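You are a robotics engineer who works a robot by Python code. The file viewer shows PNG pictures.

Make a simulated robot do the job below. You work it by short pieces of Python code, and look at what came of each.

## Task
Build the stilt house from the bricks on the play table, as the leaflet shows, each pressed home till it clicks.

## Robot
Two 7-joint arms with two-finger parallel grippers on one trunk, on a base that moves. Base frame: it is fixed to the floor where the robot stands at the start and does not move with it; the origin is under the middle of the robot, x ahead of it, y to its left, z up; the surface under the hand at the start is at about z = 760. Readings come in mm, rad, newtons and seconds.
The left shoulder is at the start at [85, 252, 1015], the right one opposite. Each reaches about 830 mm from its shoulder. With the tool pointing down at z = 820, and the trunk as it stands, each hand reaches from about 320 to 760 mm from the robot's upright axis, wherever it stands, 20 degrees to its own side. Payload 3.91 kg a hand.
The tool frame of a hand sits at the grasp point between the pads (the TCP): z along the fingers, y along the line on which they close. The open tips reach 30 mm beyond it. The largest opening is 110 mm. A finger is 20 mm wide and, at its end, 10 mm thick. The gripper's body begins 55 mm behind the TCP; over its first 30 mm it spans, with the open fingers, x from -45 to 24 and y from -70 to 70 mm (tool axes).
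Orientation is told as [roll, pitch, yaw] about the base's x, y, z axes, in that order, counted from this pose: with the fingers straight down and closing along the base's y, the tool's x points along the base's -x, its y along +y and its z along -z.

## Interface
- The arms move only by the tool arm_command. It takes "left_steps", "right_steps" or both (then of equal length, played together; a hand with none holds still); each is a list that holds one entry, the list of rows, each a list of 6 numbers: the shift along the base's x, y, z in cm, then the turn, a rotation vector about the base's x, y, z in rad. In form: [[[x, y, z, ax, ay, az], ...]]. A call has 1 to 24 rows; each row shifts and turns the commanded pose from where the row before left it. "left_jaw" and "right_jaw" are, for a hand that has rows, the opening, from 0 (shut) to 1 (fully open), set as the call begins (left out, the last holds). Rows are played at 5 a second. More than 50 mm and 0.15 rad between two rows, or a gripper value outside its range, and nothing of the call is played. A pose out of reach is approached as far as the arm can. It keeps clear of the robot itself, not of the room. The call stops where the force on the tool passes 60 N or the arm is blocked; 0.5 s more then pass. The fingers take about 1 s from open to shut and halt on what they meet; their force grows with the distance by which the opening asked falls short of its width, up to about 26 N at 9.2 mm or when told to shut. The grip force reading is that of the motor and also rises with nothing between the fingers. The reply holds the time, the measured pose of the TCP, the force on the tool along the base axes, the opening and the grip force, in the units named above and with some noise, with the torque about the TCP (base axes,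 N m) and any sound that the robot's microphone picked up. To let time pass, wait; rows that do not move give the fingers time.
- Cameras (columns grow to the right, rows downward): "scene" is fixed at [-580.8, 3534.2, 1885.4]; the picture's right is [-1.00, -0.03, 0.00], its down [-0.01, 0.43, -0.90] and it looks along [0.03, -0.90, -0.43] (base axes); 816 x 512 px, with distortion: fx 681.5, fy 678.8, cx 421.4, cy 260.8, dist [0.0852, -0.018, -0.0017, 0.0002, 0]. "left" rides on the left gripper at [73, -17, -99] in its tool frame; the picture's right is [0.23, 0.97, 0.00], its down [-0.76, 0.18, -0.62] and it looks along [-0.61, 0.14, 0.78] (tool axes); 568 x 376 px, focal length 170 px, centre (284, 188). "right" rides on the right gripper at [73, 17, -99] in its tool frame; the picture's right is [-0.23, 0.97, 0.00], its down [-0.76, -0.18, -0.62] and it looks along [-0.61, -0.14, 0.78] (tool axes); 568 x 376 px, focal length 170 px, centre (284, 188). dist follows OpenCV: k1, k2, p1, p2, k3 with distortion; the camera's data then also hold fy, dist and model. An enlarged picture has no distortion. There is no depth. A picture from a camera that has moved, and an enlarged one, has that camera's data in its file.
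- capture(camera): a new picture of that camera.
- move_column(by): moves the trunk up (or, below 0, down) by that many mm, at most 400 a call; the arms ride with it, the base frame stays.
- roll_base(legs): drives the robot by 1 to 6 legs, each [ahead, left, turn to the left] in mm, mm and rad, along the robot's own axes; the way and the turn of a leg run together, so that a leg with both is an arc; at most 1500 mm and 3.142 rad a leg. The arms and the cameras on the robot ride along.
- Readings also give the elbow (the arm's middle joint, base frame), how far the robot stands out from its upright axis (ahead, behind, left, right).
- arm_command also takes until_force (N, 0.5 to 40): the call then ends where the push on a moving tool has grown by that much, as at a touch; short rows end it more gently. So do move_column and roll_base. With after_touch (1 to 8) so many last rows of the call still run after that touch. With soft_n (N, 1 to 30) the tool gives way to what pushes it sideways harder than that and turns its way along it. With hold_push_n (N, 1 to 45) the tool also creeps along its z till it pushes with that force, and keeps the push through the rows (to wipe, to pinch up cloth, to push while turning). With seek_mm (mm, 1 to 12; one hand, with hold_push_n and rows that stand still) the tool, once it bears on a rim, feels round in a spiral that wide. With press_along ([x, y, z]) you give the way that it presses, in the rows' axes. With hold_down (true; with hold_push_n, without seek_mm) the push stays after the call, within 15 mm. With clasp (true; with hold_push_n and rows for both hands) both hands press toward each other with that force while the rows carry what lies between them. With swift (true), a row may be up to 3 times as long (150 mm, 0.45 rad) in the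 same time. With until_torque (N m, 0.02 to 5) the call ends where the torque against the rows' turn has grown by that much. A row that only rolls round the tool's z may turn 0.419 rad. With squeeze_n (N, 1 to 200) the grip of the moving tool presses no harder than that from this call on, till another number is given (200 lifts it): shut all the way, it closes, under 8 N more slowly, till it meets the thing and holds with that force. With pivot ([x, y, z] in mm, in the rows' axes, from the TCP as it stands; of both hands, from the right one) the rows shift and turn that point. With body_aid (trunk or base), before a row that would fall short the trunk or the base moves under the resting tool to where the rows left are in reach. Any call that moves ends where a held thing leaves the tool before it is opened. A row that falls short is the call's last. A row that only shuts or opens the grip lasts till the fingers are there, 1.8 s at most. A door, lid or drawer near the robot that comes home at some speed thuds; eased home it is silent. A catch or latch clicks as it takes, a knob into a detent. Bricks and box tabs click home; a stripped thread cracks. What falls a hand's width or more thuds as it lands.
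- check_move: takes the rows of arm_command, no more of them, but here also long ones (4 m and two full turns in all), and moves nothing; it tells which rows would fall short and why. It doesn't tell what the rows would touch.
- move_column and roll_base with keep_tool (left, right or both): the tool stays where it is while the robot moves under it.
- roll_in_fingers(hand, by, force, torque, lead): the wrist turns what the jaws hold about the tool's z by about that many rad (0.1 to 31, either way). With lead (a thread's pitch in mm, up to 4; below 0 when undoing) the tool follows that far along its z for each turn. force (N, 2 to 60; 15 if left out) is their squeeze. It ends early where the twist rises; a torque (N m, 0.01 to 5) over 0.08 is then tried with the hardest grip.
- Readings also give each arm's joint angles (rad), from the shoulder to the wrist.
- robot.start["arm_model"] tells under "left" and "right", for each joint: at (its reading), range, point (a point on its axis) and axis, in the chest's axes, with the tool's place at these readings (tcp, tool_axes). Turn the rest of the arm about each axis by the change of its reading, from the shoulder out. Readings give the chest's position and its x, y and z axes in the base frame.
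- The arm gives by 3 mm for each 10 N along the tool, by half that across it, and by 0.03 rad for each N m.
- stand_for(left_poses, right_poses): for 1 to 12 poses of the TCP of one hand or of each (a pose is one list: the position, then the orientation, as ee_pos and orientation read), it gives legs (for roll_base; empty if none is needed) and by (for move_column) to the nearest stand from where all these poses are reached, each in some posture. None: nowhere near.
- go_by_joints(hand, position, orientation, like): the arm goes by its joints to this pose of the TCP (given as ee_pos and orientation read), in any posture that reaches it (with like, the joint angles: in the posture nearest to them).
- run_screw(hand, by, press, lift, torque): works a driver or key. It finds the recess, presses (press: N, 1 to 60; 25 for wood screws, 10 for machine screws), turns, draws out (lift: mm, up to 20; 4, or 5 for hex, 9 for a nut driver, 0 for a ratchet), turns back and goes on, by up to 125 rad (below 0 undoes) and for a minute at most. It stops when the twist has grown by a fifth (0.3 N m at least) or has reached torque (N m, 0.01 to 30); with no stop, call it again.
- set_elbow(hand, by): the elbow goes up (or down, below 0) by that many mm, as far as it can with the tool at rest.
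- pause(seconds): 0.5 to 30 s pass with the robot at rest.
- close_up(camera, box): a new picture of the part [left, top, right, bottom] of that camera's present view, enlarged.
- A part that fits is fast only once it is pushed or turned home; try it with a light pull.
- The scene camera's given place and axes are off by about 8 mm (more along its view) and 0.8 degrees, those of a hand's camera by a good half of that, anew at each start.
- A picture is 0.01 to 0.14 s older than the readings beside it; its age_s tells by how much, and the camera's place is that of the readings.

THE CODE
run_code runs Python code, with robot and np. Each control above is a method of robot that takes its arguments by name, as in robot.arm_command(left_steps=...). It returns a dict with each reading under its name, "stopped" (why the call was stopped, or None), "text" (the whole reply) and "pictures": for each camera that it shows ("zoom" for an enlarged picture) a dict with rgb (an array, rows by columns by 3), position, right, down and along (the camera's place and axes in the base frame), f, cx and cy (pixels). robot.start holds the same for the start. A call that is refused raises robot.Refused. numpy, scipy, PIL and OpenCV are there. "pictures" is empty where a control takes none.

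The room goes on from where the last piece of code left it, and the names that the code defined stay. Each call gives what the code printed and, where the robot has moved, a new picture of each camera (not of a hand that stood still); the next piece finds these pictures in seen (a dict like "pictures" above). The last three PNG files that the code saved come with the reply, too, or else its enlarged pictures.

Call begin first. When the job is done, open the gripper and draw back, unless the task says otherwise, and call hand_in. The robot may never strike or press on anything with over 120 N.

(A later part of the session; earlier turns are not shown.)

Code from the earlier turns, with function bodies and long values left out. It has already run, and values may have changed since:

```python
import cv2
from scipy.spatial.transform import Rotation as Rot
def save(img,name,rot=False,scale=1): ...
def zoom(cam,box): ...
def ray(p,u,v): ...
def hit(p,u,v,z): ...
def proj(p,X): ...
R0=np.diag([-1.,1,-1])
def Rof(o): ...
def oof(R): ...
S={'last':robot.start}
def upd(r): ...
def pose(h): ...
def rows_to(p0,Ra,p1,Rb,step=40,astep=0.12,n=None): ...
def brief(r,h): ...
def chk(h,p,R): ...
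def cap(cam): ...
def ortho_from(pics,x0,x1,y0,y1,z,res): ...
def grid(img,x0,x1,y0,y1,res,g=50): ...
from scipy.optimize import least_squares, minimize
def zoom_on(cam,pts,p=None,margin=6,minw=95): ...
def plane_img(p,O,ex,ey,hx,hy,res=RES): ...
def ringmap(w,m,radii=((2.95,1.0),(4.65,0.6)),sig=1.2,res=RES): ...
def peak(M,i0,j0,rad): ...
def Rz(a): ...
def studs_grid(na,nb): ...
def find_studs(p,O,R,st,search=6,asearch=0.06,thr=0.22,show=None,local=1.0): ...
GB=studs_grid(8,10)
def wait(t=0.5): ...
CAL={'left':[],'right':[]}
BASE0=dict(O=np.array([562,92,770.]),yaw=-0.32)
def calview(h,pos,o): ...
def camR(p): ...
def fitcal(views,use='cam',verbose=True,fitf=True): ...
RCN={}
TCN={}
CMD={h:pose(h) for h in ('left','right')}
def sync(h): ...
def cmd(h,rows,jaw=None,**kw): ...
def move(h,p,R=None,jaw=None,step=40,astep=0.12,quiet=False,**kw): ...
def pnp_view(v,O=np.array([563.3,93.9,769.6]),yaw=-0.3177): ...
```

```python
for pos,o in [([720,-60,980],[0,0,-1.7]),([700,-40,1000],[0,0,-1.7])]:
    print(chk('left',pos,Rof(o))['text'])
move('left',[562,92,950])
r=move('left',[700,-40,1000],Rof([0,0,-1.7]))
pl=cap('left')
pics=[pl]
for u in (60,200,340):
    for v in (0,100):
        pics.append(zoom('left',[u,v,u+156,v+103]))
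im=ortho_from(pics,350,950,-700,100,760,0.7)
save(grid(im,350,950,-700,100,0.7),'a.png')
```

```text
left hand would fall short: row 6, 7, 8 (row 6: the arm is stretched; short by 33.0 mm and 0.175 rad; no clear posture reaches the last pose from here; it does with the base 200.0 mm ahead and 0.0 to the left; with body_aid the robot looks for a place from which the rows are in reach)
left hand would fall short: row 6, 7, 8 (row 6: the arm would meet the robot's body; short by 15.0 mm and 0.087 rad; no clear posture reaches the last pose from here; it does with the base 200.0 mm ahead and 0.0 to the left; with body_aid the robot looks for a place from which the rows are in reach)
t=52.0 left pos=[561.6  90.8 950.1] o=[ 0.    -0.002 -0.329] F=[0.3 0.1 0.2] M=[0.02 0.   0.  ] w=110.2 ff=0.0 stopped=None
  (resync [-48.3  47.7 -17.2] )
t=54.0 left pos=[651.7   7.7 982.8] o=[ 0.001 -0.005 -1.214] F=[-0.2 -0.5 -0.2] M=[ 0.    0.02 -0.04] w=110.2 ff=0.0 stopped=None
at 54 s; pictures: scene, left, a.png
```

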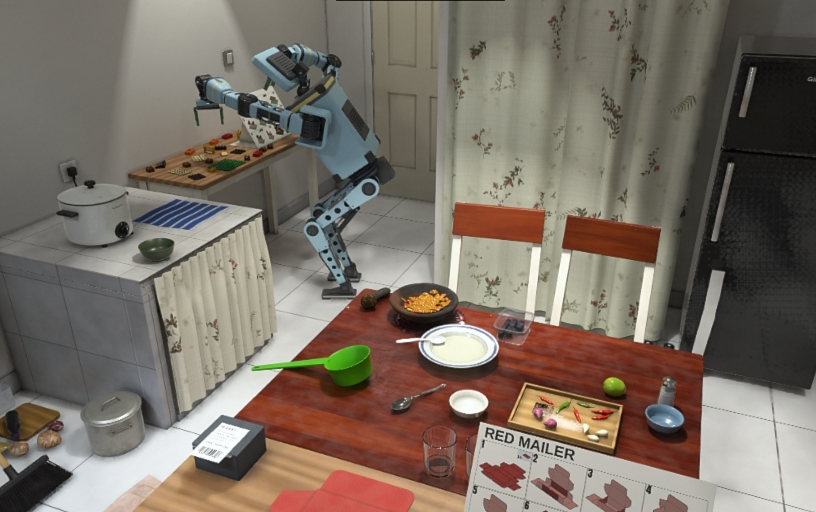

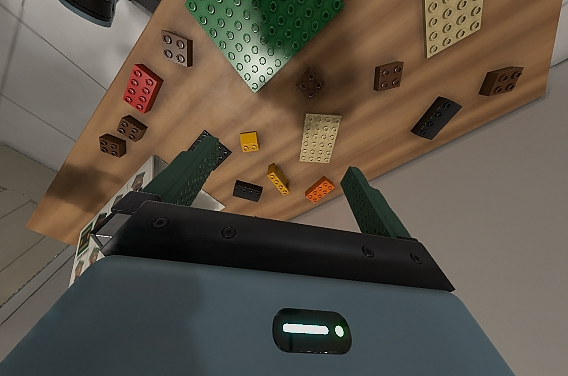

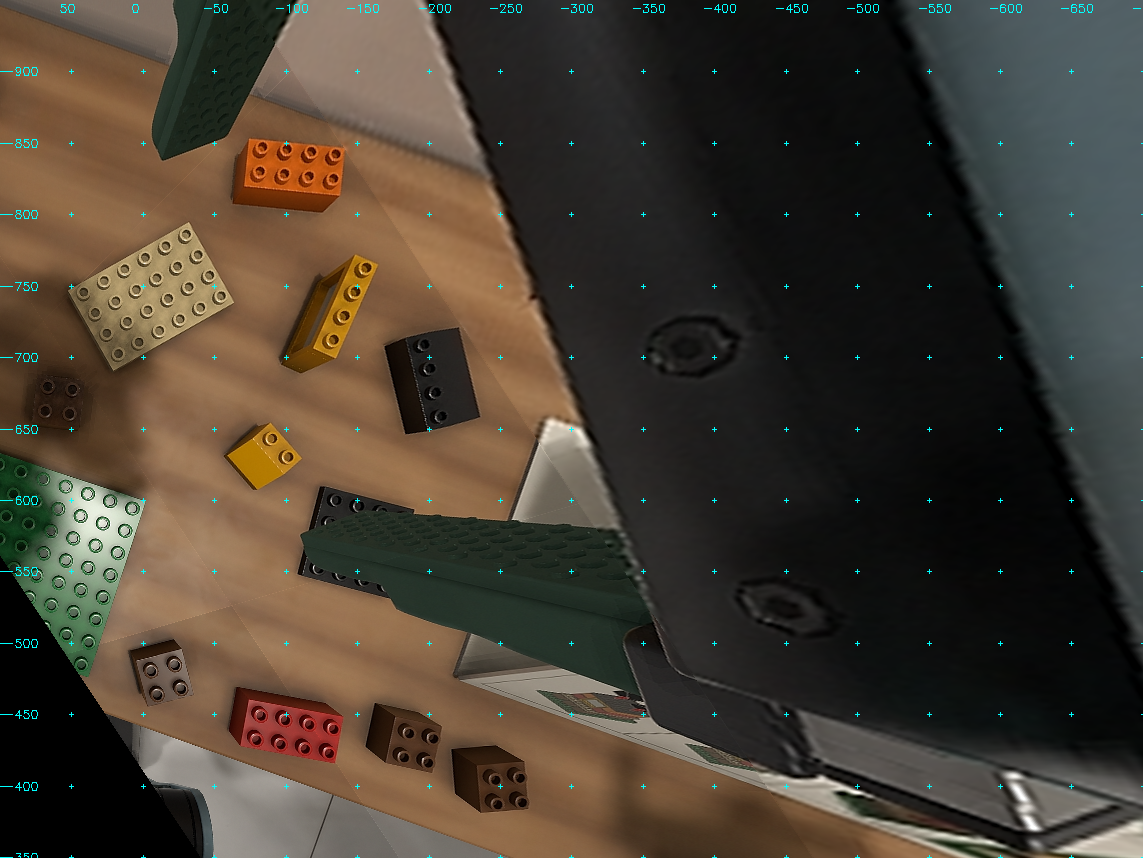

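```python
def chk(h,p,R,n=8):
    p0,Ra=CMD[h]
    rows=rows_to(p0,Ra,p,R,n=n)
    t=robot.check_move(**{h+'_steps':[[[float(x) for x in r] for r in rows]]})['text']
    return t
def ok(h,p,R):
    t=chk(h,p,R)
    if not t.startswith('every row'): print('NOT OK:',t); return False
    return True
tp,tR=[690,-30,950],Rof([0,-0.6,-1.3])
if ok('left',tp,tR):
    move('left',tp,tR); wait()
    pl=cap('left'); pics=[pl]
    for u in (130,270):
        for v in (0,100):
            pics.append(zoom('left',[u,v,u+156,v+103]))
    im=ortho_from(pics,350,950,-700,100,760,0.7)
    save(grid(im,350,950,-700,100,0.7),'a.png')
    z=zoom_on('left',[[600,-480,760],[750,-480,800],[780,-220,760],[600,-220,760]],pl); save(z['rgb'],'b.png',True,2)
```

```text
t=55.6 left pos=[690.9 -31.3 949.8] o=[-0.001 -0.601 -1.298] F=[ 0.3  0.6 -0.4] M=[ 0.01 -0.02 -0.02] w=110.2 ff=0.1 stopped=None
at 56 s; pictures: scene, left, a.png, b.png
```

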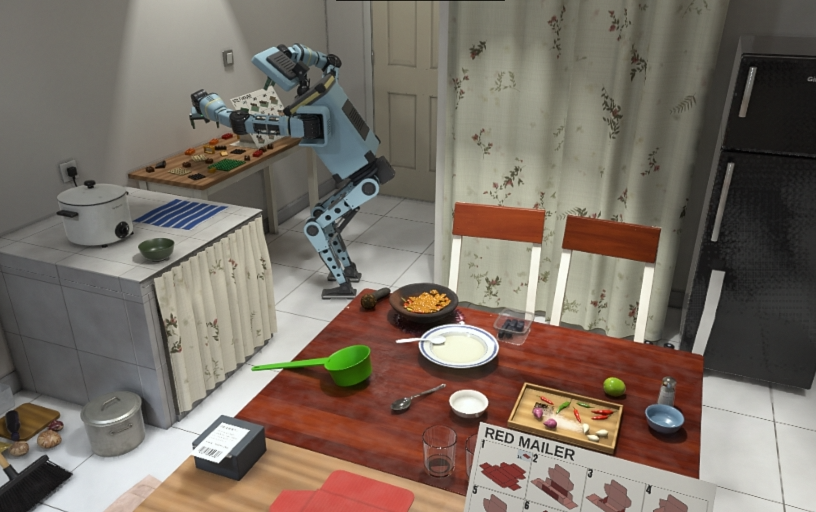

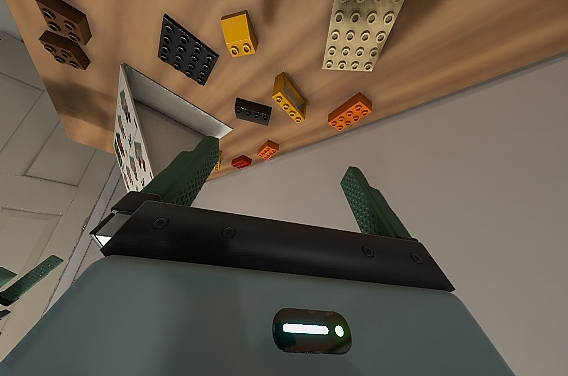

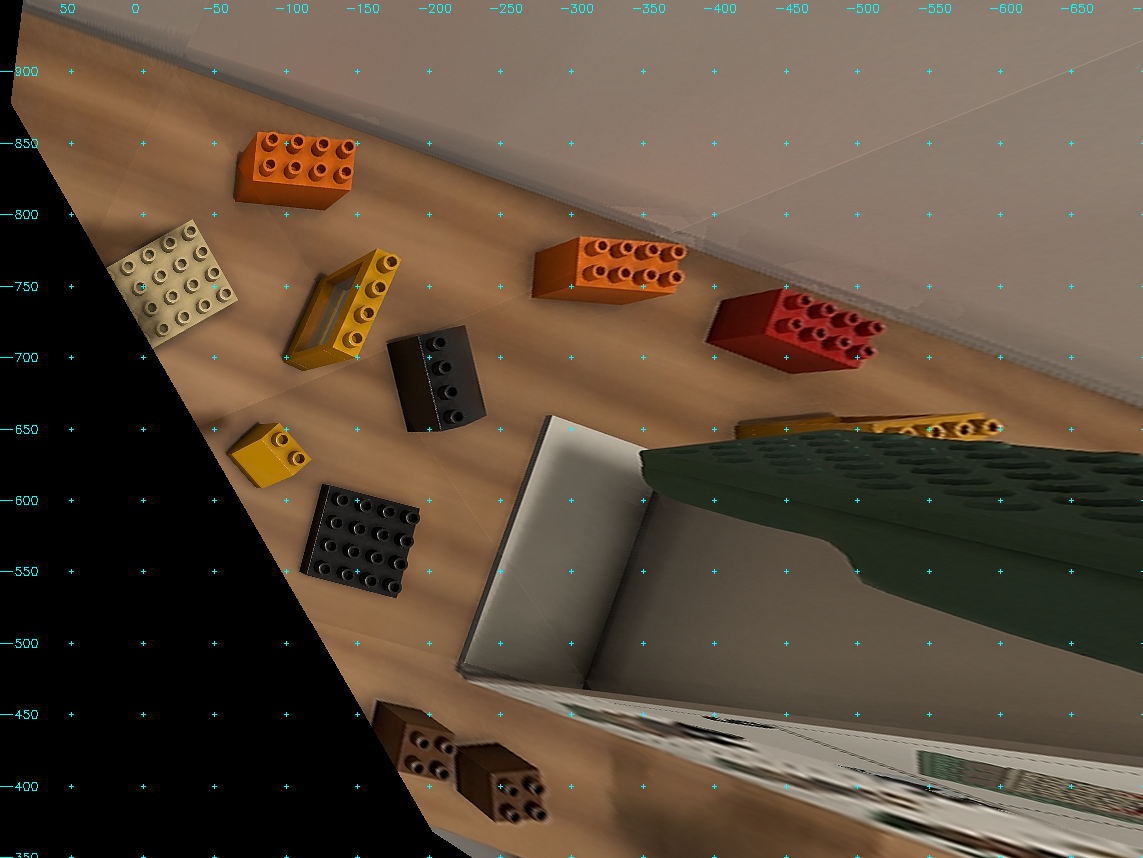

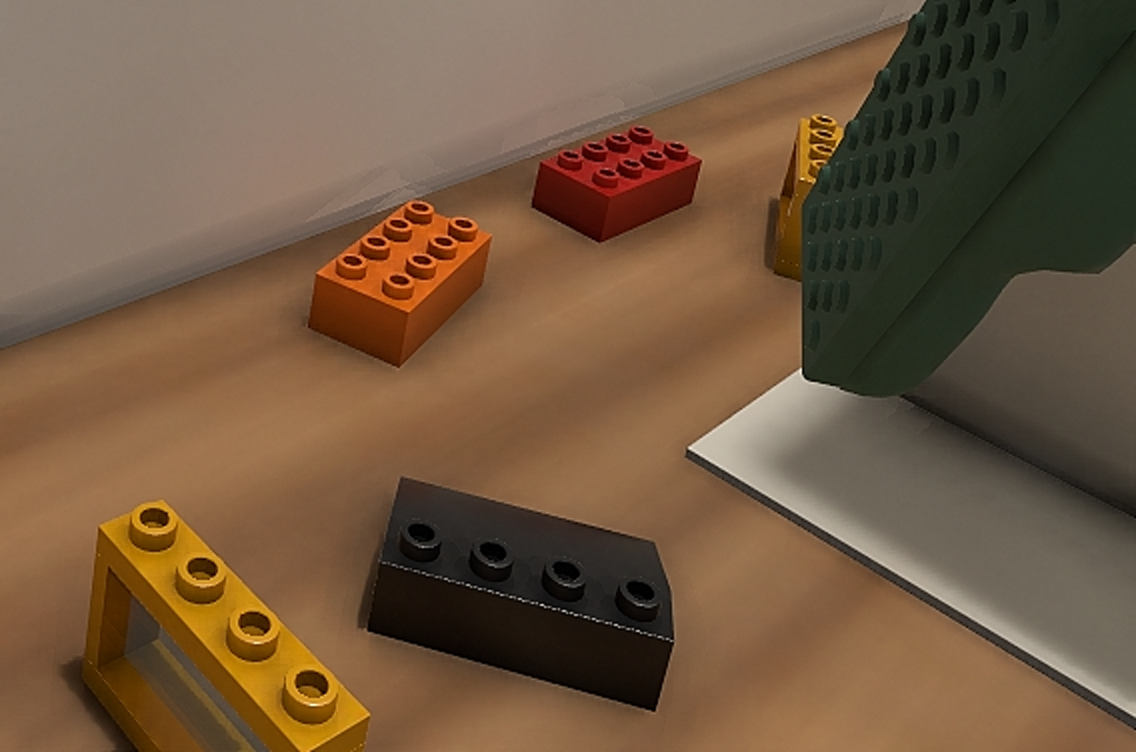

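```python
TY=-0.3177
Dv=np.array([np.cos(TY),np.sin(TY),0]);Lv=np.array([-np.sin(TY),np.cos(TY),0])
def dl(p): p=np.asarray(p,float); return np.round([p[0]*Dv[0]+p[1]*Dv[1],p[0]*Lv[0]+p[1]*Lv[1]]+([p[2]] if len(p)>2 else []),1)
def W(d,l,z): return d*Dv+l*Lv+np.array([0,0,z])
tp,tR=[520,120,950],Rof([0,0,-0.33])
if ok('left',tp,tR): move('left',tp,tR)
sync('right')
tp,tR=[260,-400,1050],Rof([0,0,-0.2])
if ok('right',tp,tR): r=move('right',tp,tR); print(r['text'])
p=robot.start['pictures']['left']; ps=robot.start['pictures']['scene']
def tri(p1,uv1,p2,uv2):
    A=np.zeros((3,3));b=np.zeros(3)
    for p,uv in((p1,uv1),(p2,uv2)):
        d=ray(p,*uv);M=np.eye(3)-np.outer(d,d);A+=M;b+=M@p['position']
    return np.linalg.solve(A,b)
X=tri(p,(560,28),ps,(262,211)); print('counter corner',X,dl(X))
X=hit(ps,175,268,X[2]);print(X,dl(X))
print('table corners',dl(hit(ps,202,186,760)),dl(hit(ps,128,173,760)))
```

```text
t=58.5 left pos=[519.9 119.6 950.7] o=[ 0.004 -0.002 -0.328] F=[-0.2 -0.4  1.2] M=[0.01 0.04 0.  ] w=110.2 ff=0.0 stopped=None
t=60.1 right pos=[ 259.5 -400.7 1050.1] o=[-0.004 -0.007 -0.196] F=[-0.2  0.5  0. ] M=[-0.04  0.    0.  ] w=110.2 ff=0.0 stopped=None
time: 60.1
left_ee_pos: [519.0, 118.9, 950.8]
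left_orientation: [0.004, -0.001, -0.33]
left_force: [0.1, 0.0, -0.9]
left_moment: [0.02, -0.01, -0.01]
left_gripper_width: 110.2
left_finger_force: 0.0
left_joint angles: [2.349, 0.508, -1.422, 1.688, 1.745, -1.782, 0.88]
left_elbow: [384.6, 387.5, 1070.5]
right_ee_pos: [259.5, -400.7, 1050.1]
right_orientation: [-0.004, -0.007, -0.196]
right_force: [-0.2, 0.5, 0.0]
right_moment: [-0.04, 0.0, 0.0]
right_gripper_width: 110.2
right_finger_force: 0.0
right_joint angles: [1.367, 1.829, 0.016, 2.285, 2.274, -1.986, 0.962]
right_elbow: [48.3, -574.6, 1097.0]
right joints allow a turn about the tool's z of: [2.618, -3.84]
trunk travel left (down, up): [-275.0, 239.0]
robot x, y, heading: [1.0, 3.7, -0.004]
stands out: [567.0, 319.0, 456.0, 650.0]
chest position: [68.8, 0.7, 1025.5]
chest axes: [[0.8198, 0.0, -0.5727], [-0.0001, 1.0, -0.0001], [0.5727, 0.0001, 0.8198]]
counter corner [269.90000331 549.51500554 703.66457949] [ 84.7 606.3 703.7]
[ 459.4395097  1167.30759292  703.66457949] [  71.8 1252.4  703.7]
table corners [461.8 533.6 760. ] [951.2 493.7 760. ]
at 60 s; pictures: scene, right, left
```

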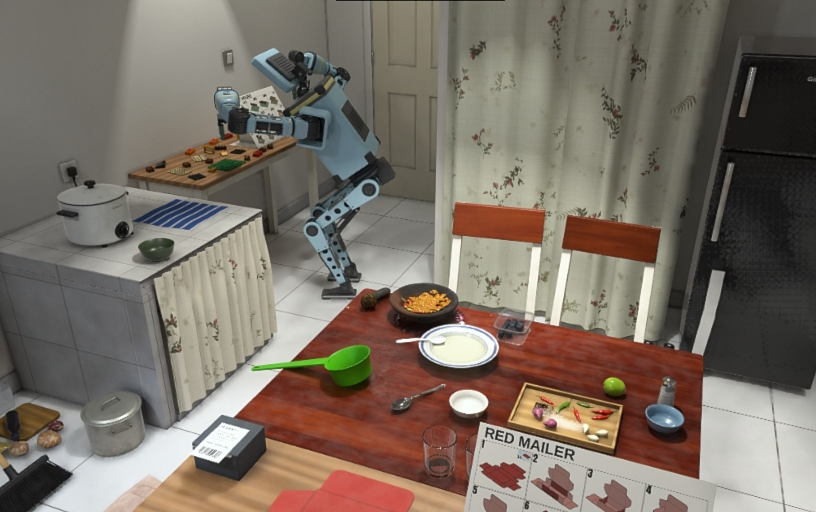

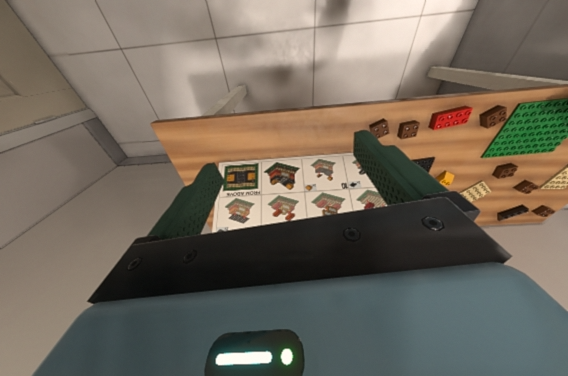

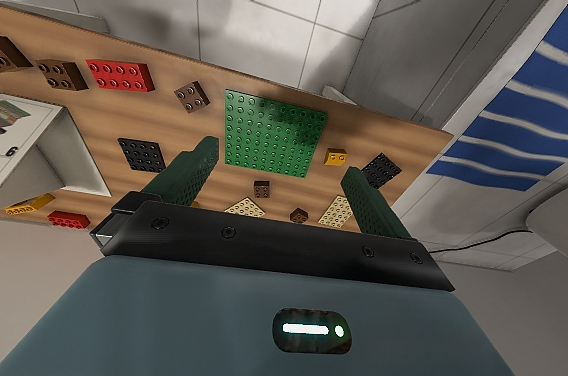

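```python
p=robot.start['pictures']['left']; print('counter foot',dl(hit(p,378,47,0)))
def rob():
    x,y,a=S['last']['robot x, y, heading']; return x,y,a
def stand(d,l,head=TY):
    x,y,a=rob(); legs=[]
    if abs(head-a)>0.01: legs.append([0,0,float(head-a)]); a=head
    v=Rz(-a)@(W(d,l,0)-[x,y,0])
    if np.linalg.norm(v)>5: legs.append([float(v[0]),float(v[1]),0])
    if not legs: return
    r=upd(robot.roll_base(legs=legs)); r2=wait(0.5)
    sync('left');sync('right')
    print('stand',dl(rob()[:2]),round(rob()[2],3),'stopped',r['stopped'],'L',dl(pose('left')[0]),'R',dl(pose('right')[0]))
    return r
r=stand(80,100); print(r['text'])
```

```text
counter foot [ 95.3 614.9   0. ]
stand [78.8 97.1] -0.313 stopped None L [598.7 216.6 950.1] R [ 342.1 -304.7 1049.4]
time: 62.4
left_ee_pos: [639.0, 19.6, 949.4]
left_orientation: [0.0, -0.001, -0.646]
left_force: [0.4, 0.3, -0.2]
left_moment: [-0.03, 0.02, 0.03]
left_gripper_width: 110.2
left_finger_force: 0.0
left_joint angles: [2.349, 0.508, -1.421, 1.684, 1.745, -1.782, 0.876]
left_elbow: [592.7, 316.8, 1068.6]
right_ee_pos: [232.3, -396.5, 1051.2]
right_orientation: [-0.006, 0.0, -0.51]
right_force: [0.7, 0.0, 0.1]
right_moment: [-0.01, 0.03, -0.04]
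right_gripper_width: 110.2
right_finger_force: 0.0
right_joint angles: [1.363, 1.829, 0.016, 2.283, 2.274, -1.99, 0.958]
right_elbow: [-26.4, -497.2, 1097.6]
trunk travel left (down, up): [-275.0, 240.0]
robot x, y, heading: [104.5, 65.1, -0.317]
stands out: [568.0, 318.0, 458.0, 649.0]
chest position: [173.4, 46.8, 1026.1]
chest axes: [[0.7783, -0.2549, -0.5738], [0.3101, 0.9507, -0.0018], [0.546, -0.1766, 0.819]]
at 63 s; pictures: scene, right, left
```

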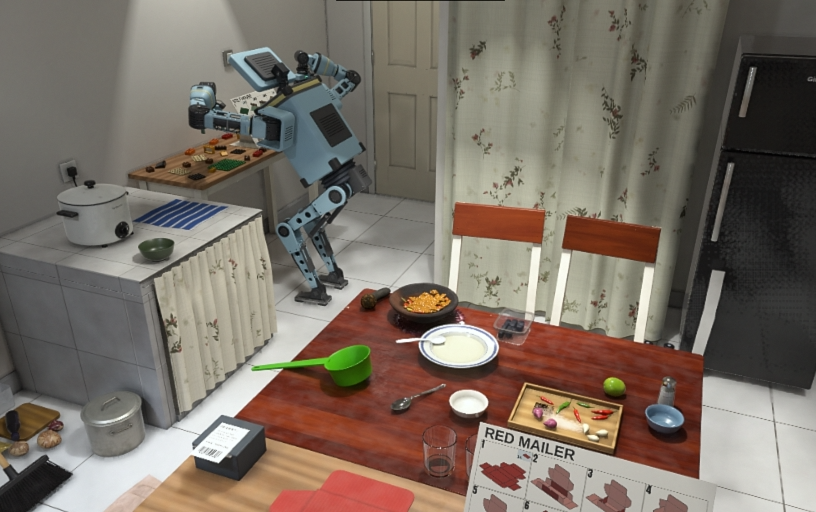

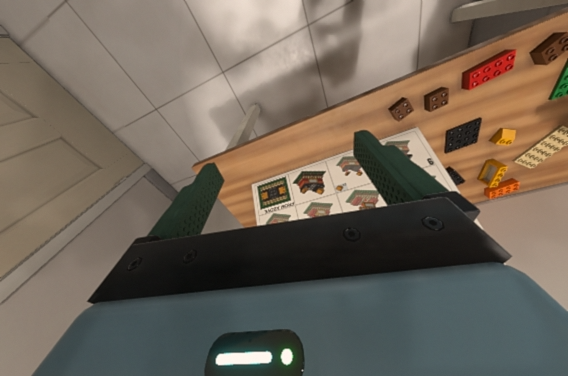

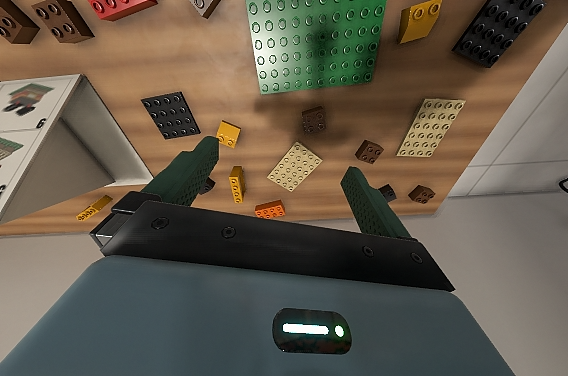

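```python
def RH(yaw): return Rof([0,0,yaw])
tp=W(530,135,850)
if ok('left',tp,RH(TY)):
    move('left',tp,RH(TY),jaw=0); wait(0.5)
    pc=cap('left')
    z=zoom('left',[220,100,370,199]); save(z['rgb'],'a.png',True,2)
    move('left',W(530,135,797))
    r=cmd('left',[[0,0,-0.1,0,0,0]]*12,until_force=2.5); print(r['text'])
    r=wait(0.5); print(brief(r,'left'))
    move('left',W(530,135,850))
```

```text
t=64.8 left pos=[546.4 -37.8 850. ] o=[-0.001 -0.002 -0.32 ] F=[ 0.7 -0.1 -0.1] M=[-0.02 -0.02 -0.01] w=0.0 ff=20.7 stopped=None
t=66.2 left pos=[545.6 -37.7 798.5] o=[-0.001  0.    -0.32 ] F=[-0.7  0.  -0.3] M=[ 0.03 -0.02 -0.01] w=0.0 ff=20.8 stopped=None
time: 68.6
left_ee_pos: [546.8, -38.4, 790.1]
left_orientation: [-0.001, -0.002, -0.32]
left_force: [-0.6, 1.4, 0.1]
left_moment: [0.02, 0.01, 0.03]
left_gripper_width: 0.0
left_finger_force: 20.4
left_joint angles: [2.131, 0.365, -1.616, 1.885, 1.504, -1.525, 1.518]
left_elbow: [600.4, 266.8, 995.5]
right_ee_pos: [229.5, -396.5, 1049.4]
right_orientation: [-0.005, -0.004, -0.509]
right_force: [0.1, 0.3, 0.2]
right_moment: [0.0, 0.01, -0.02]
right_gripper_width: 110.2
right_finger_force: 0.1
right_joint angles: [1.36, 1.833, 0.023, 2.279, 2.278, -1.99, 0.956]
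right_elbow: [-26.6, -495.4, 1098.9]
left joints allow a turn about the tool's z of: [4.363, -1.396]
trunk travel left (down, up): [-273.0, 241.0]
robot x, y, heading: [105.4, 67.7, -0.313]
stands out: [501.0, 319.0, 399.0, 650.0]
chest position: [170.4, 44.6, 1024.5]
chest axes: [[0.7787, -0.254, -0.5737], [0.3101, 0.9507, 0.0], [0.5454, -0.1779, 0.8191]]
stopped in row 10 (left hand): the force on the tool changed by as much as was asked; the commanded pose now lies on the row's line, as far along as the tool got
t=69.1 left pos=[547.1 -37.6 790.5] o=[-0.001 -0.002 -0.32 ] F=[-0.1 -0.3  0.5] M=[-0.02 -0.01 -0.01] w=0.0 ff=20.1 stopped=None
t=70.0 left pos=[545.9 -35.8 850.3] o=[-0.003 -0.002 -0.32 ] F=[-0.1  0.5 -0.7] M=[0.   0.02 0.01] w=0.0 ff=20.5 stopped=None
at 70 s; pictures: scene, left, a.png
```

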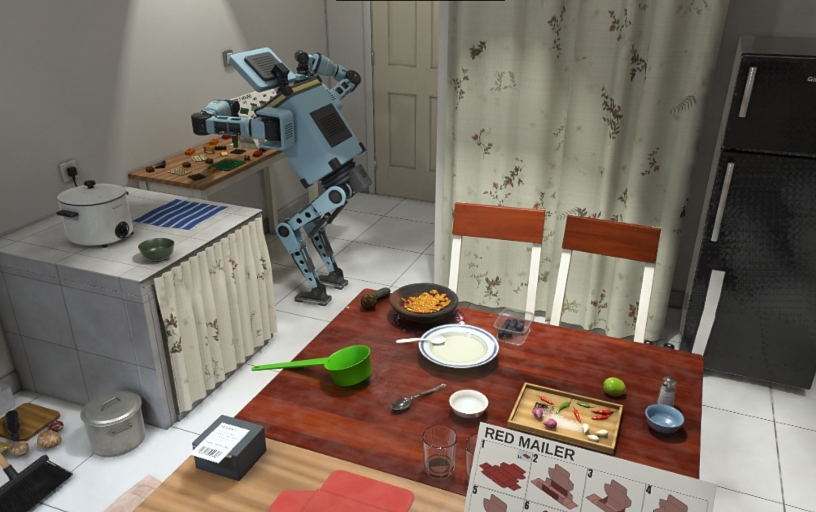

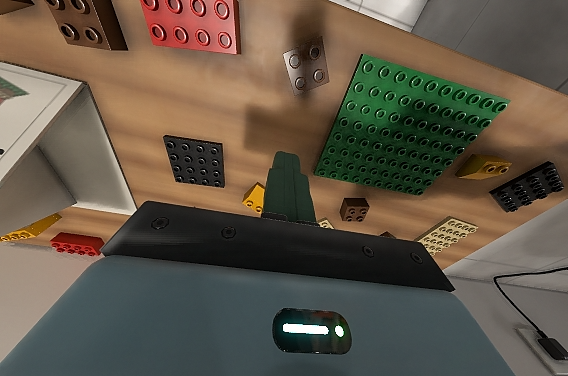

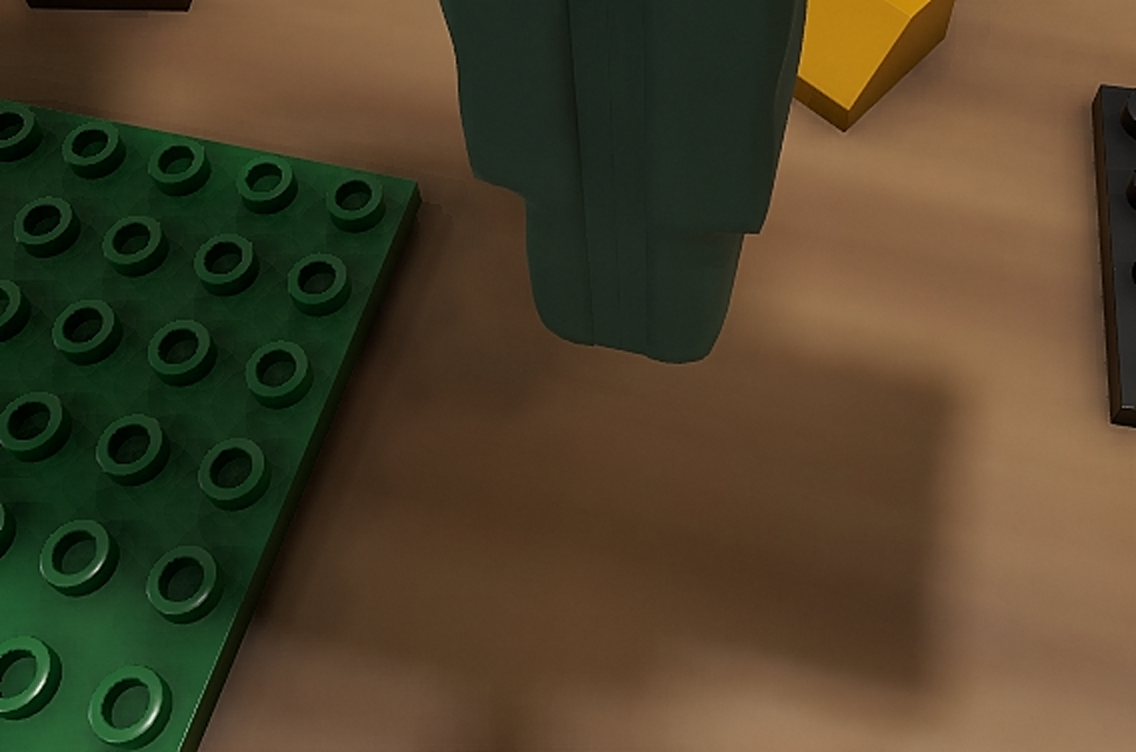

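```python
MOUNT={'left':(TCN['left']+RCN['left']@np.array([-0.80,0.79,0.28]),RCN['left']@Rot.from_rotvec([0.0021,0.0004,-0.0001]).as_matrix())}
SH=3.3
def fix(p,h):
    t,R=CMD[h]; q=dict(p); Rc=R@MOUNT[h][1]
    q['position']=t+R@MOUNT[h][0]; q['right'],q['down'],q['along']=Rc[:,0],Rc[:,1],Rc[:,2]
    return q
def campic(h): return fix(dict(f=169.7,cx=284.,cy=188.),h)
def look(h,pts,margin=6): return fix(zoom_on(h,pts,campic(h),margin),h)
def sync(h,line=None):
    t,Rm=pose(h); p,R=CMD[h]
    rv=Rot.from_matrix(Rm@R.T).as_rotvec()
    R=Rot.from_rotvec(rv*(0.3 if np.linalg.norm(rv)<0.012 else 1)).as_matrix()@R
    if line is not None:
        u=line/np.linalg.norm(line); q=p+u*((t-p)@u)
        if np.linalg.norm(q-t)<3: t=q
    CMD[h]=(t,R)
def cmd(h,rows,jaw=None,**kw):
    a={h+'_steps':[[[float(x) for x in r] for r in rows]]}
    if jaw is not None: a[h+'_jaw']=float(jaw)
    r=upd(robot.arm_command(**a,**kw))
    p,R=CMD[h]; p0=p
    for row in rows:
        p=p+np.array(row[:3])*10; R=Rot.from_rotvec(row[3:]).as_matrix()@R
    CMD[h]=(p,R)
    t,Rm=pose(h)
    if any(k in kw for k in('hold_push_n','soft_n','seek_mm')): sync(h)
    elif r['stopped']: sync(h,p-p0 if np.linalg.norm(p-p0)>0 else None)
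    elif np.linalg.norm(t-p)>5 and np.linalg.norm(r[h+'_force'])<5: 
        print('  (resync',np.round(t-p,1),')'); sync(h)
    for ln in r['text'].split('\n'):
        if any(w in ln.lower() for w in('sound','click','thud','heard','crack','short')): print('  >>',ln)
    return r
# parts in the hand-aligned frame: y is the grip direction
PART={'stilt':dict(st=studs_grid(2,2),size=(32,32,19.2)),
 'tan':dict(st=studs_grid(4,6),size=(64,96,6.4)),
 'brick':dict(st=studs_grid(2,4),size=(32,64,19.2)),
 'brickS':dict(st=studs_grid(4,2),size=(64,32,19.2)),
 'window':dict(st=studs_grid(4,1),size=(64,16,38.4)),
 'plate':dict(st=studs_grid(4,4),size=(64,64,6.4)),
 'slope':dict(st=studs_grid(1,4)+[-16,0],size=(48,64,19.2)),
 'slopeF':dict(st=studs_grid(1,4)+[16,0],size=(48,64,19.2)),
 'tip':dict(st=studs_grid(1,2)+[-8,0],size=(32,32,19.2)),
 'tipF':dict(st=studs_grid(1,2)+[8,0],size=(32,32,19.2)),
 'base':dict(st=GB,size=(128,160,6.4))}
def corners(k,O,R):
    a,b,c=PART[k]['size']
    return np.array([[x*a/2,y*b/2,z] for x in(-1,1) for y in(-1,1) for z in(0,c+SH)])@R.T+O
def fitpose(obs,O,R,sz=0.7,stilt=1e-4,sxy=(1e3,1e3),syaw=1.0,sig=0.06):
    """obs: list of (pic, model pts (n,3), seen pts (n,3)); priors about (O,R), in R's axes"""
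    D=[]
    for p,M,P in obs:
        if len(M)==0: continue
        Rc=camR(p); Y=(P-p['position'])@Rc; D.append((p['position'],Rc,M,Y[:,:2]/Y[:,2:]))
    def dat(x):
        Rn=R@Rot.from_rotvec(x[3:]).as_matrix(); out=[]
        for c,Rc,M,xy in D:
            Y=(M@Rn.T+O+R@x[:3]-c)@Rc; out.append((Y[:,:2]/Y[:,2:]-xy)*Y[:,2:])
        return np.concatenate(out)
    sp=np.array([sxy[0],sxy[1],sz,stilt,stilt,syaw]); x=np.zeros(6); w=np.ones(len(dat(x)))
    for sc in (1.0,0.5,0.25,0.15,0.12,0.12):
        x=least_squares(lambda x:np.r_[(dat(x)*w[:,None]).ravel()/sig,x/sp],x,x_scale=[1,1,1,.01,.01,.01]).x
        e=np.linalg.norm(dat(x),axis=1); w=1/np.sqrt(1+(e/sc)**2)
    return O+R@x[:3],R@Rot.from_rotvec(x[3:]).as_matrix(),e
def yawof(R): return np.arctan2(R[1,0],R[0,0])
def draw_box(p,k,O,R,col=(0,255,255),img=None,s=2):
    if img is None: img=cv2.resize(np.clip(255*(p['rgb']/255)**0.7,0,255).astype(np.uint8),None,fx=s,fy=s,interpolation=cv2.INTER_CUBIC)
    a,b,c=PART[k]['size']; a-=0.2;b-=0.2
    for z in (0,c):
        q=np.array([[-a/2,-b/2,z],[a/2,-b/2,z],[a/2,b/2,z],[-a/2,b/2,z]])@R.T+O
        for u in proj(p,q)*s-0.5: cv2.circle(img,tuple(np.round(u*16).astype(int)),40,col,1,cv2.LINE_AA,4)
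    th=np.linspace(0,2*np.pi,25)
    for st in PART[k]['st']:
        q=np.c_[st[0]+2.95*np.cos(th),st[1]+2.95*np.sin(th),np.full(25,c+SH)]@R.T+O
        cv2.polylines(img,[np.round((proj(p,q)*s-0.5)*16).astype(np.int32)],True,col,1,cv2.LINE_AA,4)
    return img
def locate(h,k,O,yaw,search=12,asearch=0.25,show=None,sz=0.7,thr=0.3):
    O=np.asarray(O,float); R=Rz(yaw); top=PART[k]['size'][2]+SH; st=PART[k]['st']
    p=look(h,corners(k,O,R),margin=6+search)
    for it in range(2):
        idx,P,Sc=find_studs(p,O+[0,0,top],R,st,search if it==0 else 1.2,asearch if it==0 else 0.03,thr=thr)
        if len(idx)<2: print('locate: too few studs',len(idx)); save(S['vis'],'fail.png'); return None
        O1,R,e=fitpose([(p,np.c_[st[idx],np.full(len(idx),top)],P)],O if it==0 else np.r_[O[:2],z0],R,sz=sz)
        if it==0: z0=O[2]
        O=O1
    yaw=yawof(R)
    print(f'{k}: {np.round(O,1)} dl {dl(O)[:2]} yaw {yaw:.3f} n {len(idx)}/{len(st)} score {Sc.mean():.2f} res {np.median(e):.2f}/{e.max():.2f}')
    if show: save(draw_box(p,k,O,R),show,True)
    return O,yaw
move('left',W(480,150,870),RH(TY),jaw=0.6); wait()
A=locate('left','stilt',[480,-12,760],0.25,asearch=0.8,show='a.png')
B0=locate('left','base',[563.3,93.9,760],TY,search=6,asearch=0.03,show='b.png')
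```

```text
t=70.8 left pos=[503.   -6.2 869.6] o=[ 0.    -0.001 -0.313] F=[-0.4 -0.4  0.4] M=[-0.03 -0.03  0.  ] w=66.3 ff=0.1 stopped=None
stilt: [482.5 -13.5 760.4] dl [462.6 137.9] yaw 0.252 n 4/4 score 0.57 res 0.02/0.05
base: [563.2  91.2 760.3] dl [506.6 262.6] yaw -0.321 n 67/80 score 0.60 res 0.05/0.16
at 71 s; pictures: scene, left, a.png, b.png
```

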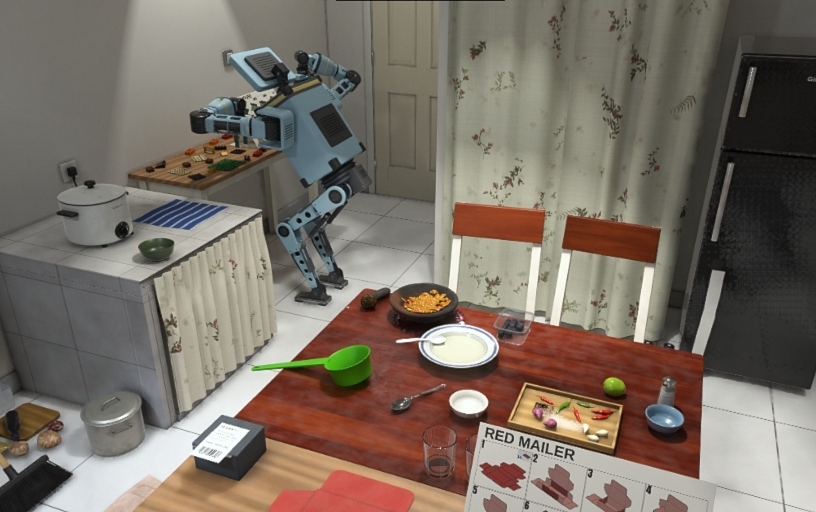

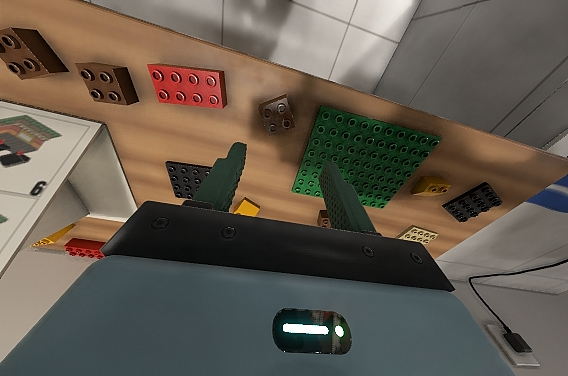

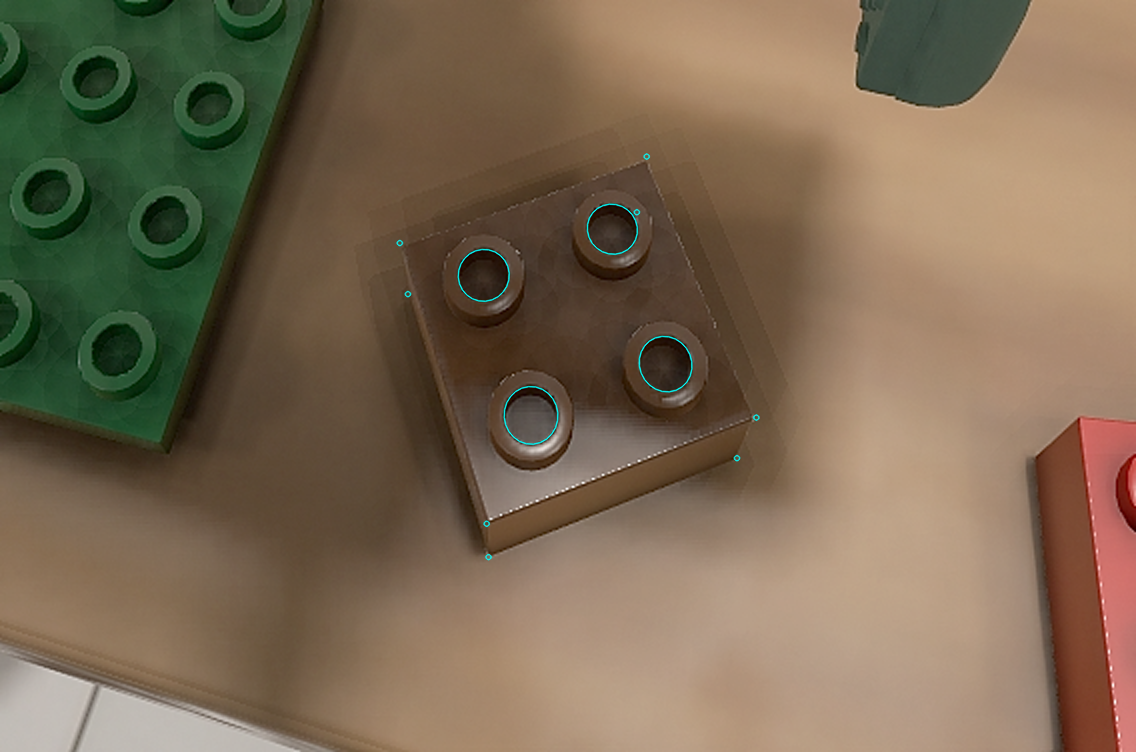

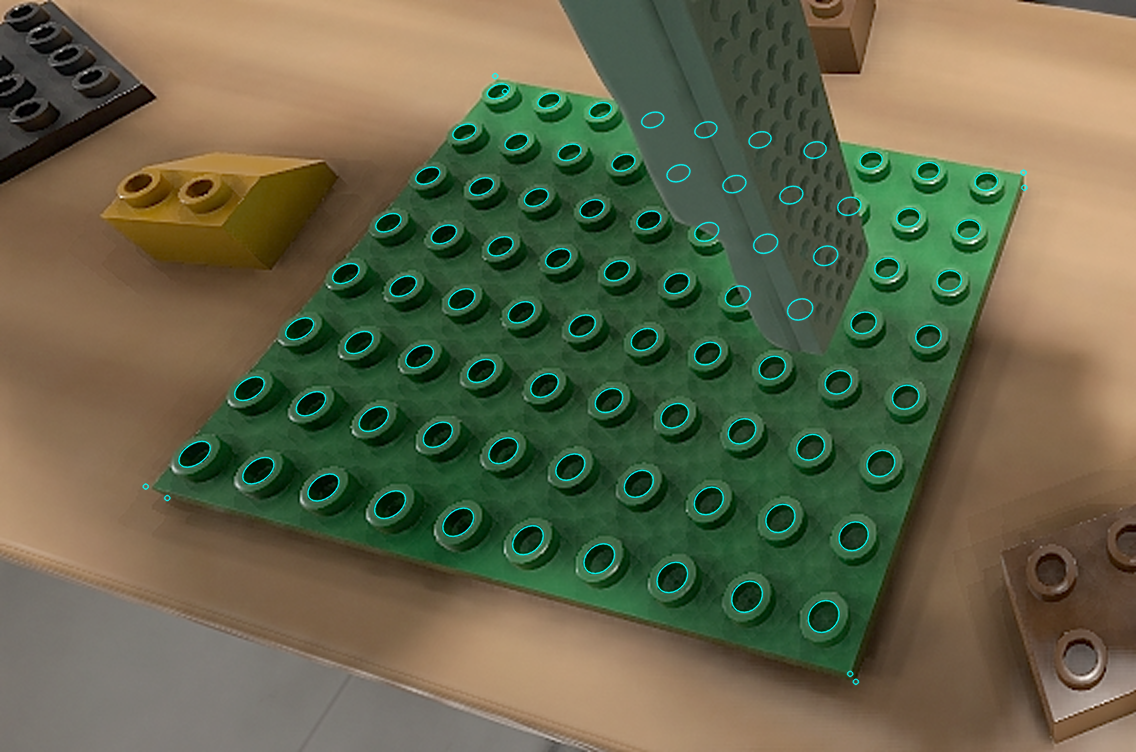

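```python
def jawto(h,mm,n=1,**kw):
    return cmd(h,[[0,0,0,0,0,0]]*n,jaw=np.clip(mm/110,0,1),**kw)
HELD={}
def inhand(h,k,guess=None,show=None,search=3,sz=0.7):
    """pose of the held part in the tool frame"""
    t,R=CMD[h]; o,Ro=guess if guess is not None else HELD[h][1:]
    O=t+R@o; Rp=R@Ro; top=PART[k]['size'][2]+SH; st=PART[k]['st']
    p=look(h,corners(k,O,Rp),margin=6)
    idx,P,Sc=find_studs(p,O+Rp[:,2]*top,Rp,st,search,0.04,thr=0.3)
    if len(idx)<2: print('inhand: too few studs'); save(S['vis'],'fail.png'); return None
    O1,R1,e=fitpose([(p,np.c_[st[idx],np.full(len(idx),top)],P)],O,Rp,sz=sz,stilt=0.004,syaw=0.02)
    HELD[h]=(k,R.T@(O1-t),R.T@R1)
    print(f'in hand {k}: tool xyz {np.round(HELD[h][1],2)} moved {np.round(Rp.T@(O1-O),2)} rot {np.round(Rot.from_matrix(Rp.T@R1).as_rotvec()*1e3)} n {len(idx)}/{len(st)} res {np.median(e):.2f}/{e.max():.2f}')
    if show: save(draw_box(p,k,O1,R1),show,True)
    return O1,R1
def hover(h,k,O,yaw,extra=16,up=15,show='a.png',search=6,asearch=0.12,dx=0):
    size=PART[k]['size']; tp=np.array([O[0],O[1],760+size[2]+SH+30+up])+Rz(yaw)@[dx,0,0]
    hi=np.r_[tp[:2],max(tp[2],CMD[h][0][2])]
    if not ok(h,hi,RH(yaw)): return None
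    move(h,hi,RH(yaw),jaw=min(1,(size[1]+extra)/110),quiet=True)
    if not ok(h,tp-[0,0,size[2]+up],RH(yaw)): return None
    move(h,tp,quiet=True); wait()
    return locate(h,k,np.r_[O[:2],760],yaw,search=search,asearch=asearch,show=show)
def grasp(h,k,O,yaw,tip=5.5,dx=0,lift=45,show='b.png'):
    z=CMD[h][0][2]; g=O+Rz(yaw)@[dx,0,0]
    move(h,[g[0],g[1],z],RH(yaw),quiet=True)
    r=move(h,[g[0],g[1],O[2]+30+tip],step=8,until_force=5,quiet=True)
    if r['stopped']: print('touched on the way down'); return False
    r=jawto(h,0); r=wait(0.5); print(brief(r,h))
    t,R=CMD[h]; HELD[h]=(k,R.T@(O-t),R.T@Rz(yaw))
    r=move(h,t+[0,0,lift],step=15); wait()
    inhand(h,k,show=show)
    return True
A=hover('left','stilt',A[0],A[1]-np.pi/2)
if A: grasp('left','stilt',*A)
```

```text
stilt: [483.9 -12.4 761. ] dl [463.5 139.4] yaw -1.322 n 4/4 score 0.54 res 0.04/0.07
t=78.9 left pos=[483.5 -11.8 795.7] o=[ 0.002  0.001 -1.319] F=[ 0.1 -0.4  0.8] M=[-0.01 -0.03  0.01] w=30.7 ff=26.5 stopped=None
t=79.9 left pos=[483.4 -12.4 841.3] o=[ 0.002  0.001 -1.319] F=[ 0.2  0.  -1. ] M=[-0.01  0.01 -0.01] w=30.7 ff=25.7 stopped=None
in hand stilt: tool xyz [-1.07  0.39 35.81] moved [ 1.07  0.39 -0.31] rot [-0. -1.  3.] n 4/4 res 0.03/0.05
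at 80 s; pictures: scene, left, a.png, b.png
```

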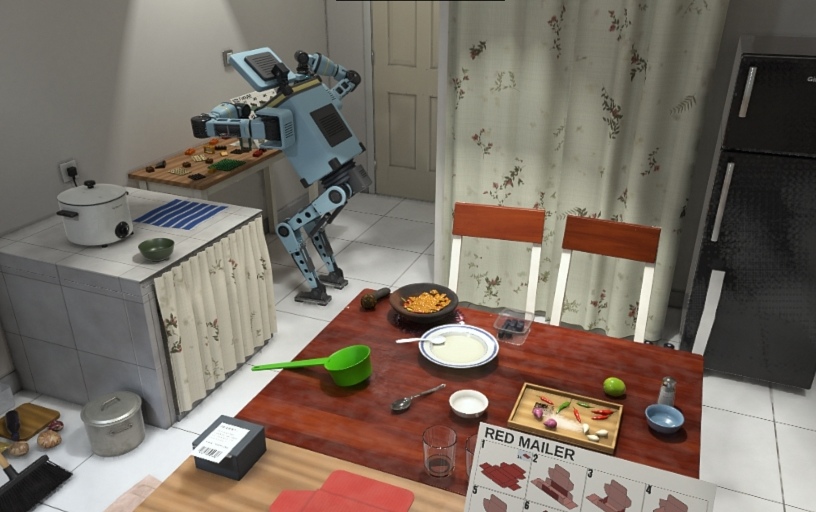

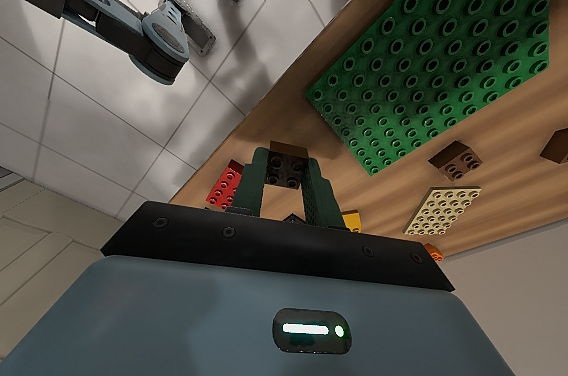

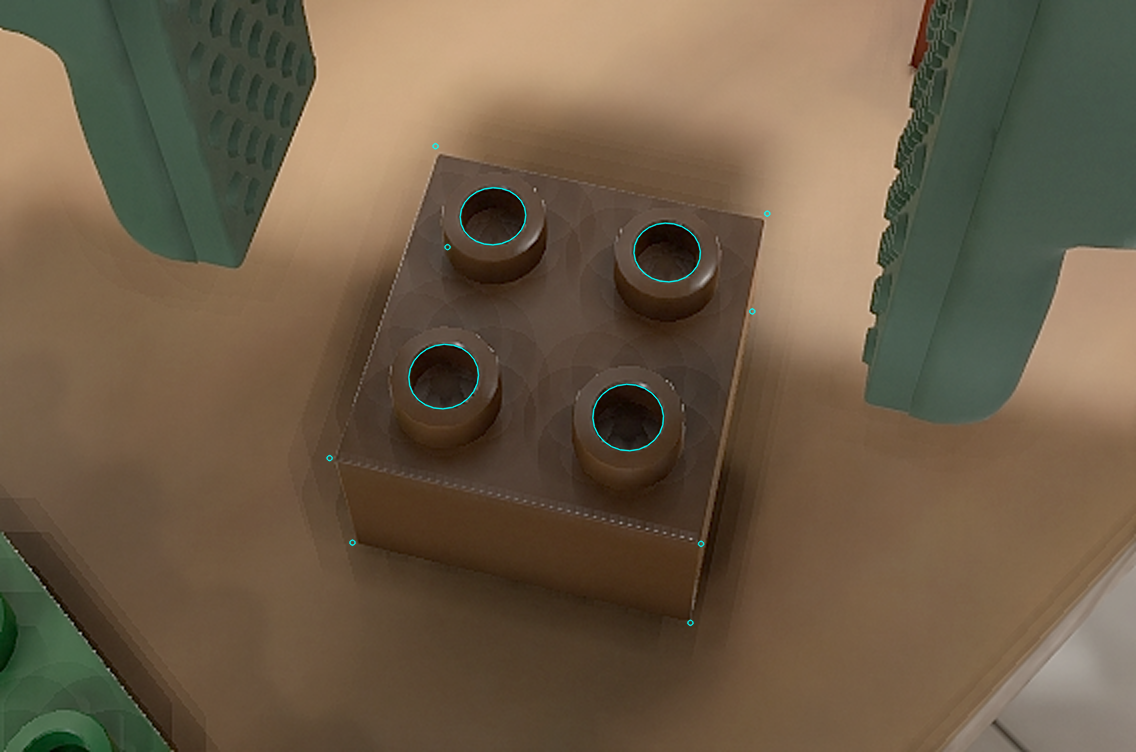

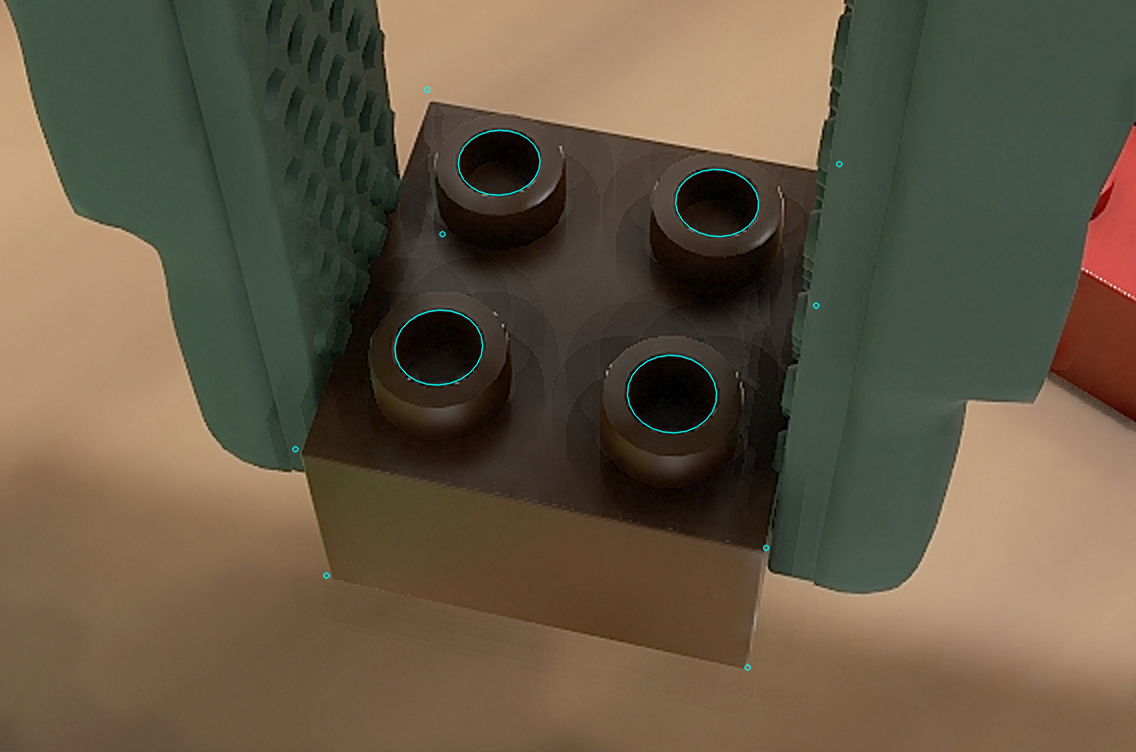

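```python
t,R=CMD['left']; Rp=R@R0
p=look('left',corners('stilt',t+R@[0,0,35.5],Rp),margin=6)
O1=t+R@HELD['left'][1]; R1=R@HELD['left'][2]
ST=O1+R1[:,2]*(19.2+3.3)
pts=np.array([(431,102),(303,455),(766,549),(330,578),(750,668)],float)
uv=(np.array([1135,751])-pts+0.5)/2
def res(x):
    w,sh,hh=x
    q=np.array([[w/2,w/2,-sh],[-w/2,w/2,-sh],[-w/2,-w/2,-sh],[-w/2,w/2,-sh-hh],[-w/2,-w/2,-sh-hh]])@R1.T+ST
    return (proj(p,q)-uv).ravel()
s=least_squares(res,[31.8,3.3,19.2]); print(s.x,res(s.x))
```

```text
[31.42153898  4.36955053 18.81859601] [ 0.83498064  0.80746389  1.27666516  0.15636288  1.97162702 -1.25059443 -0.05200946  0.33909242  2.78855472  0.07726962]
at 80 s; pictures: 202_zoom.png
```

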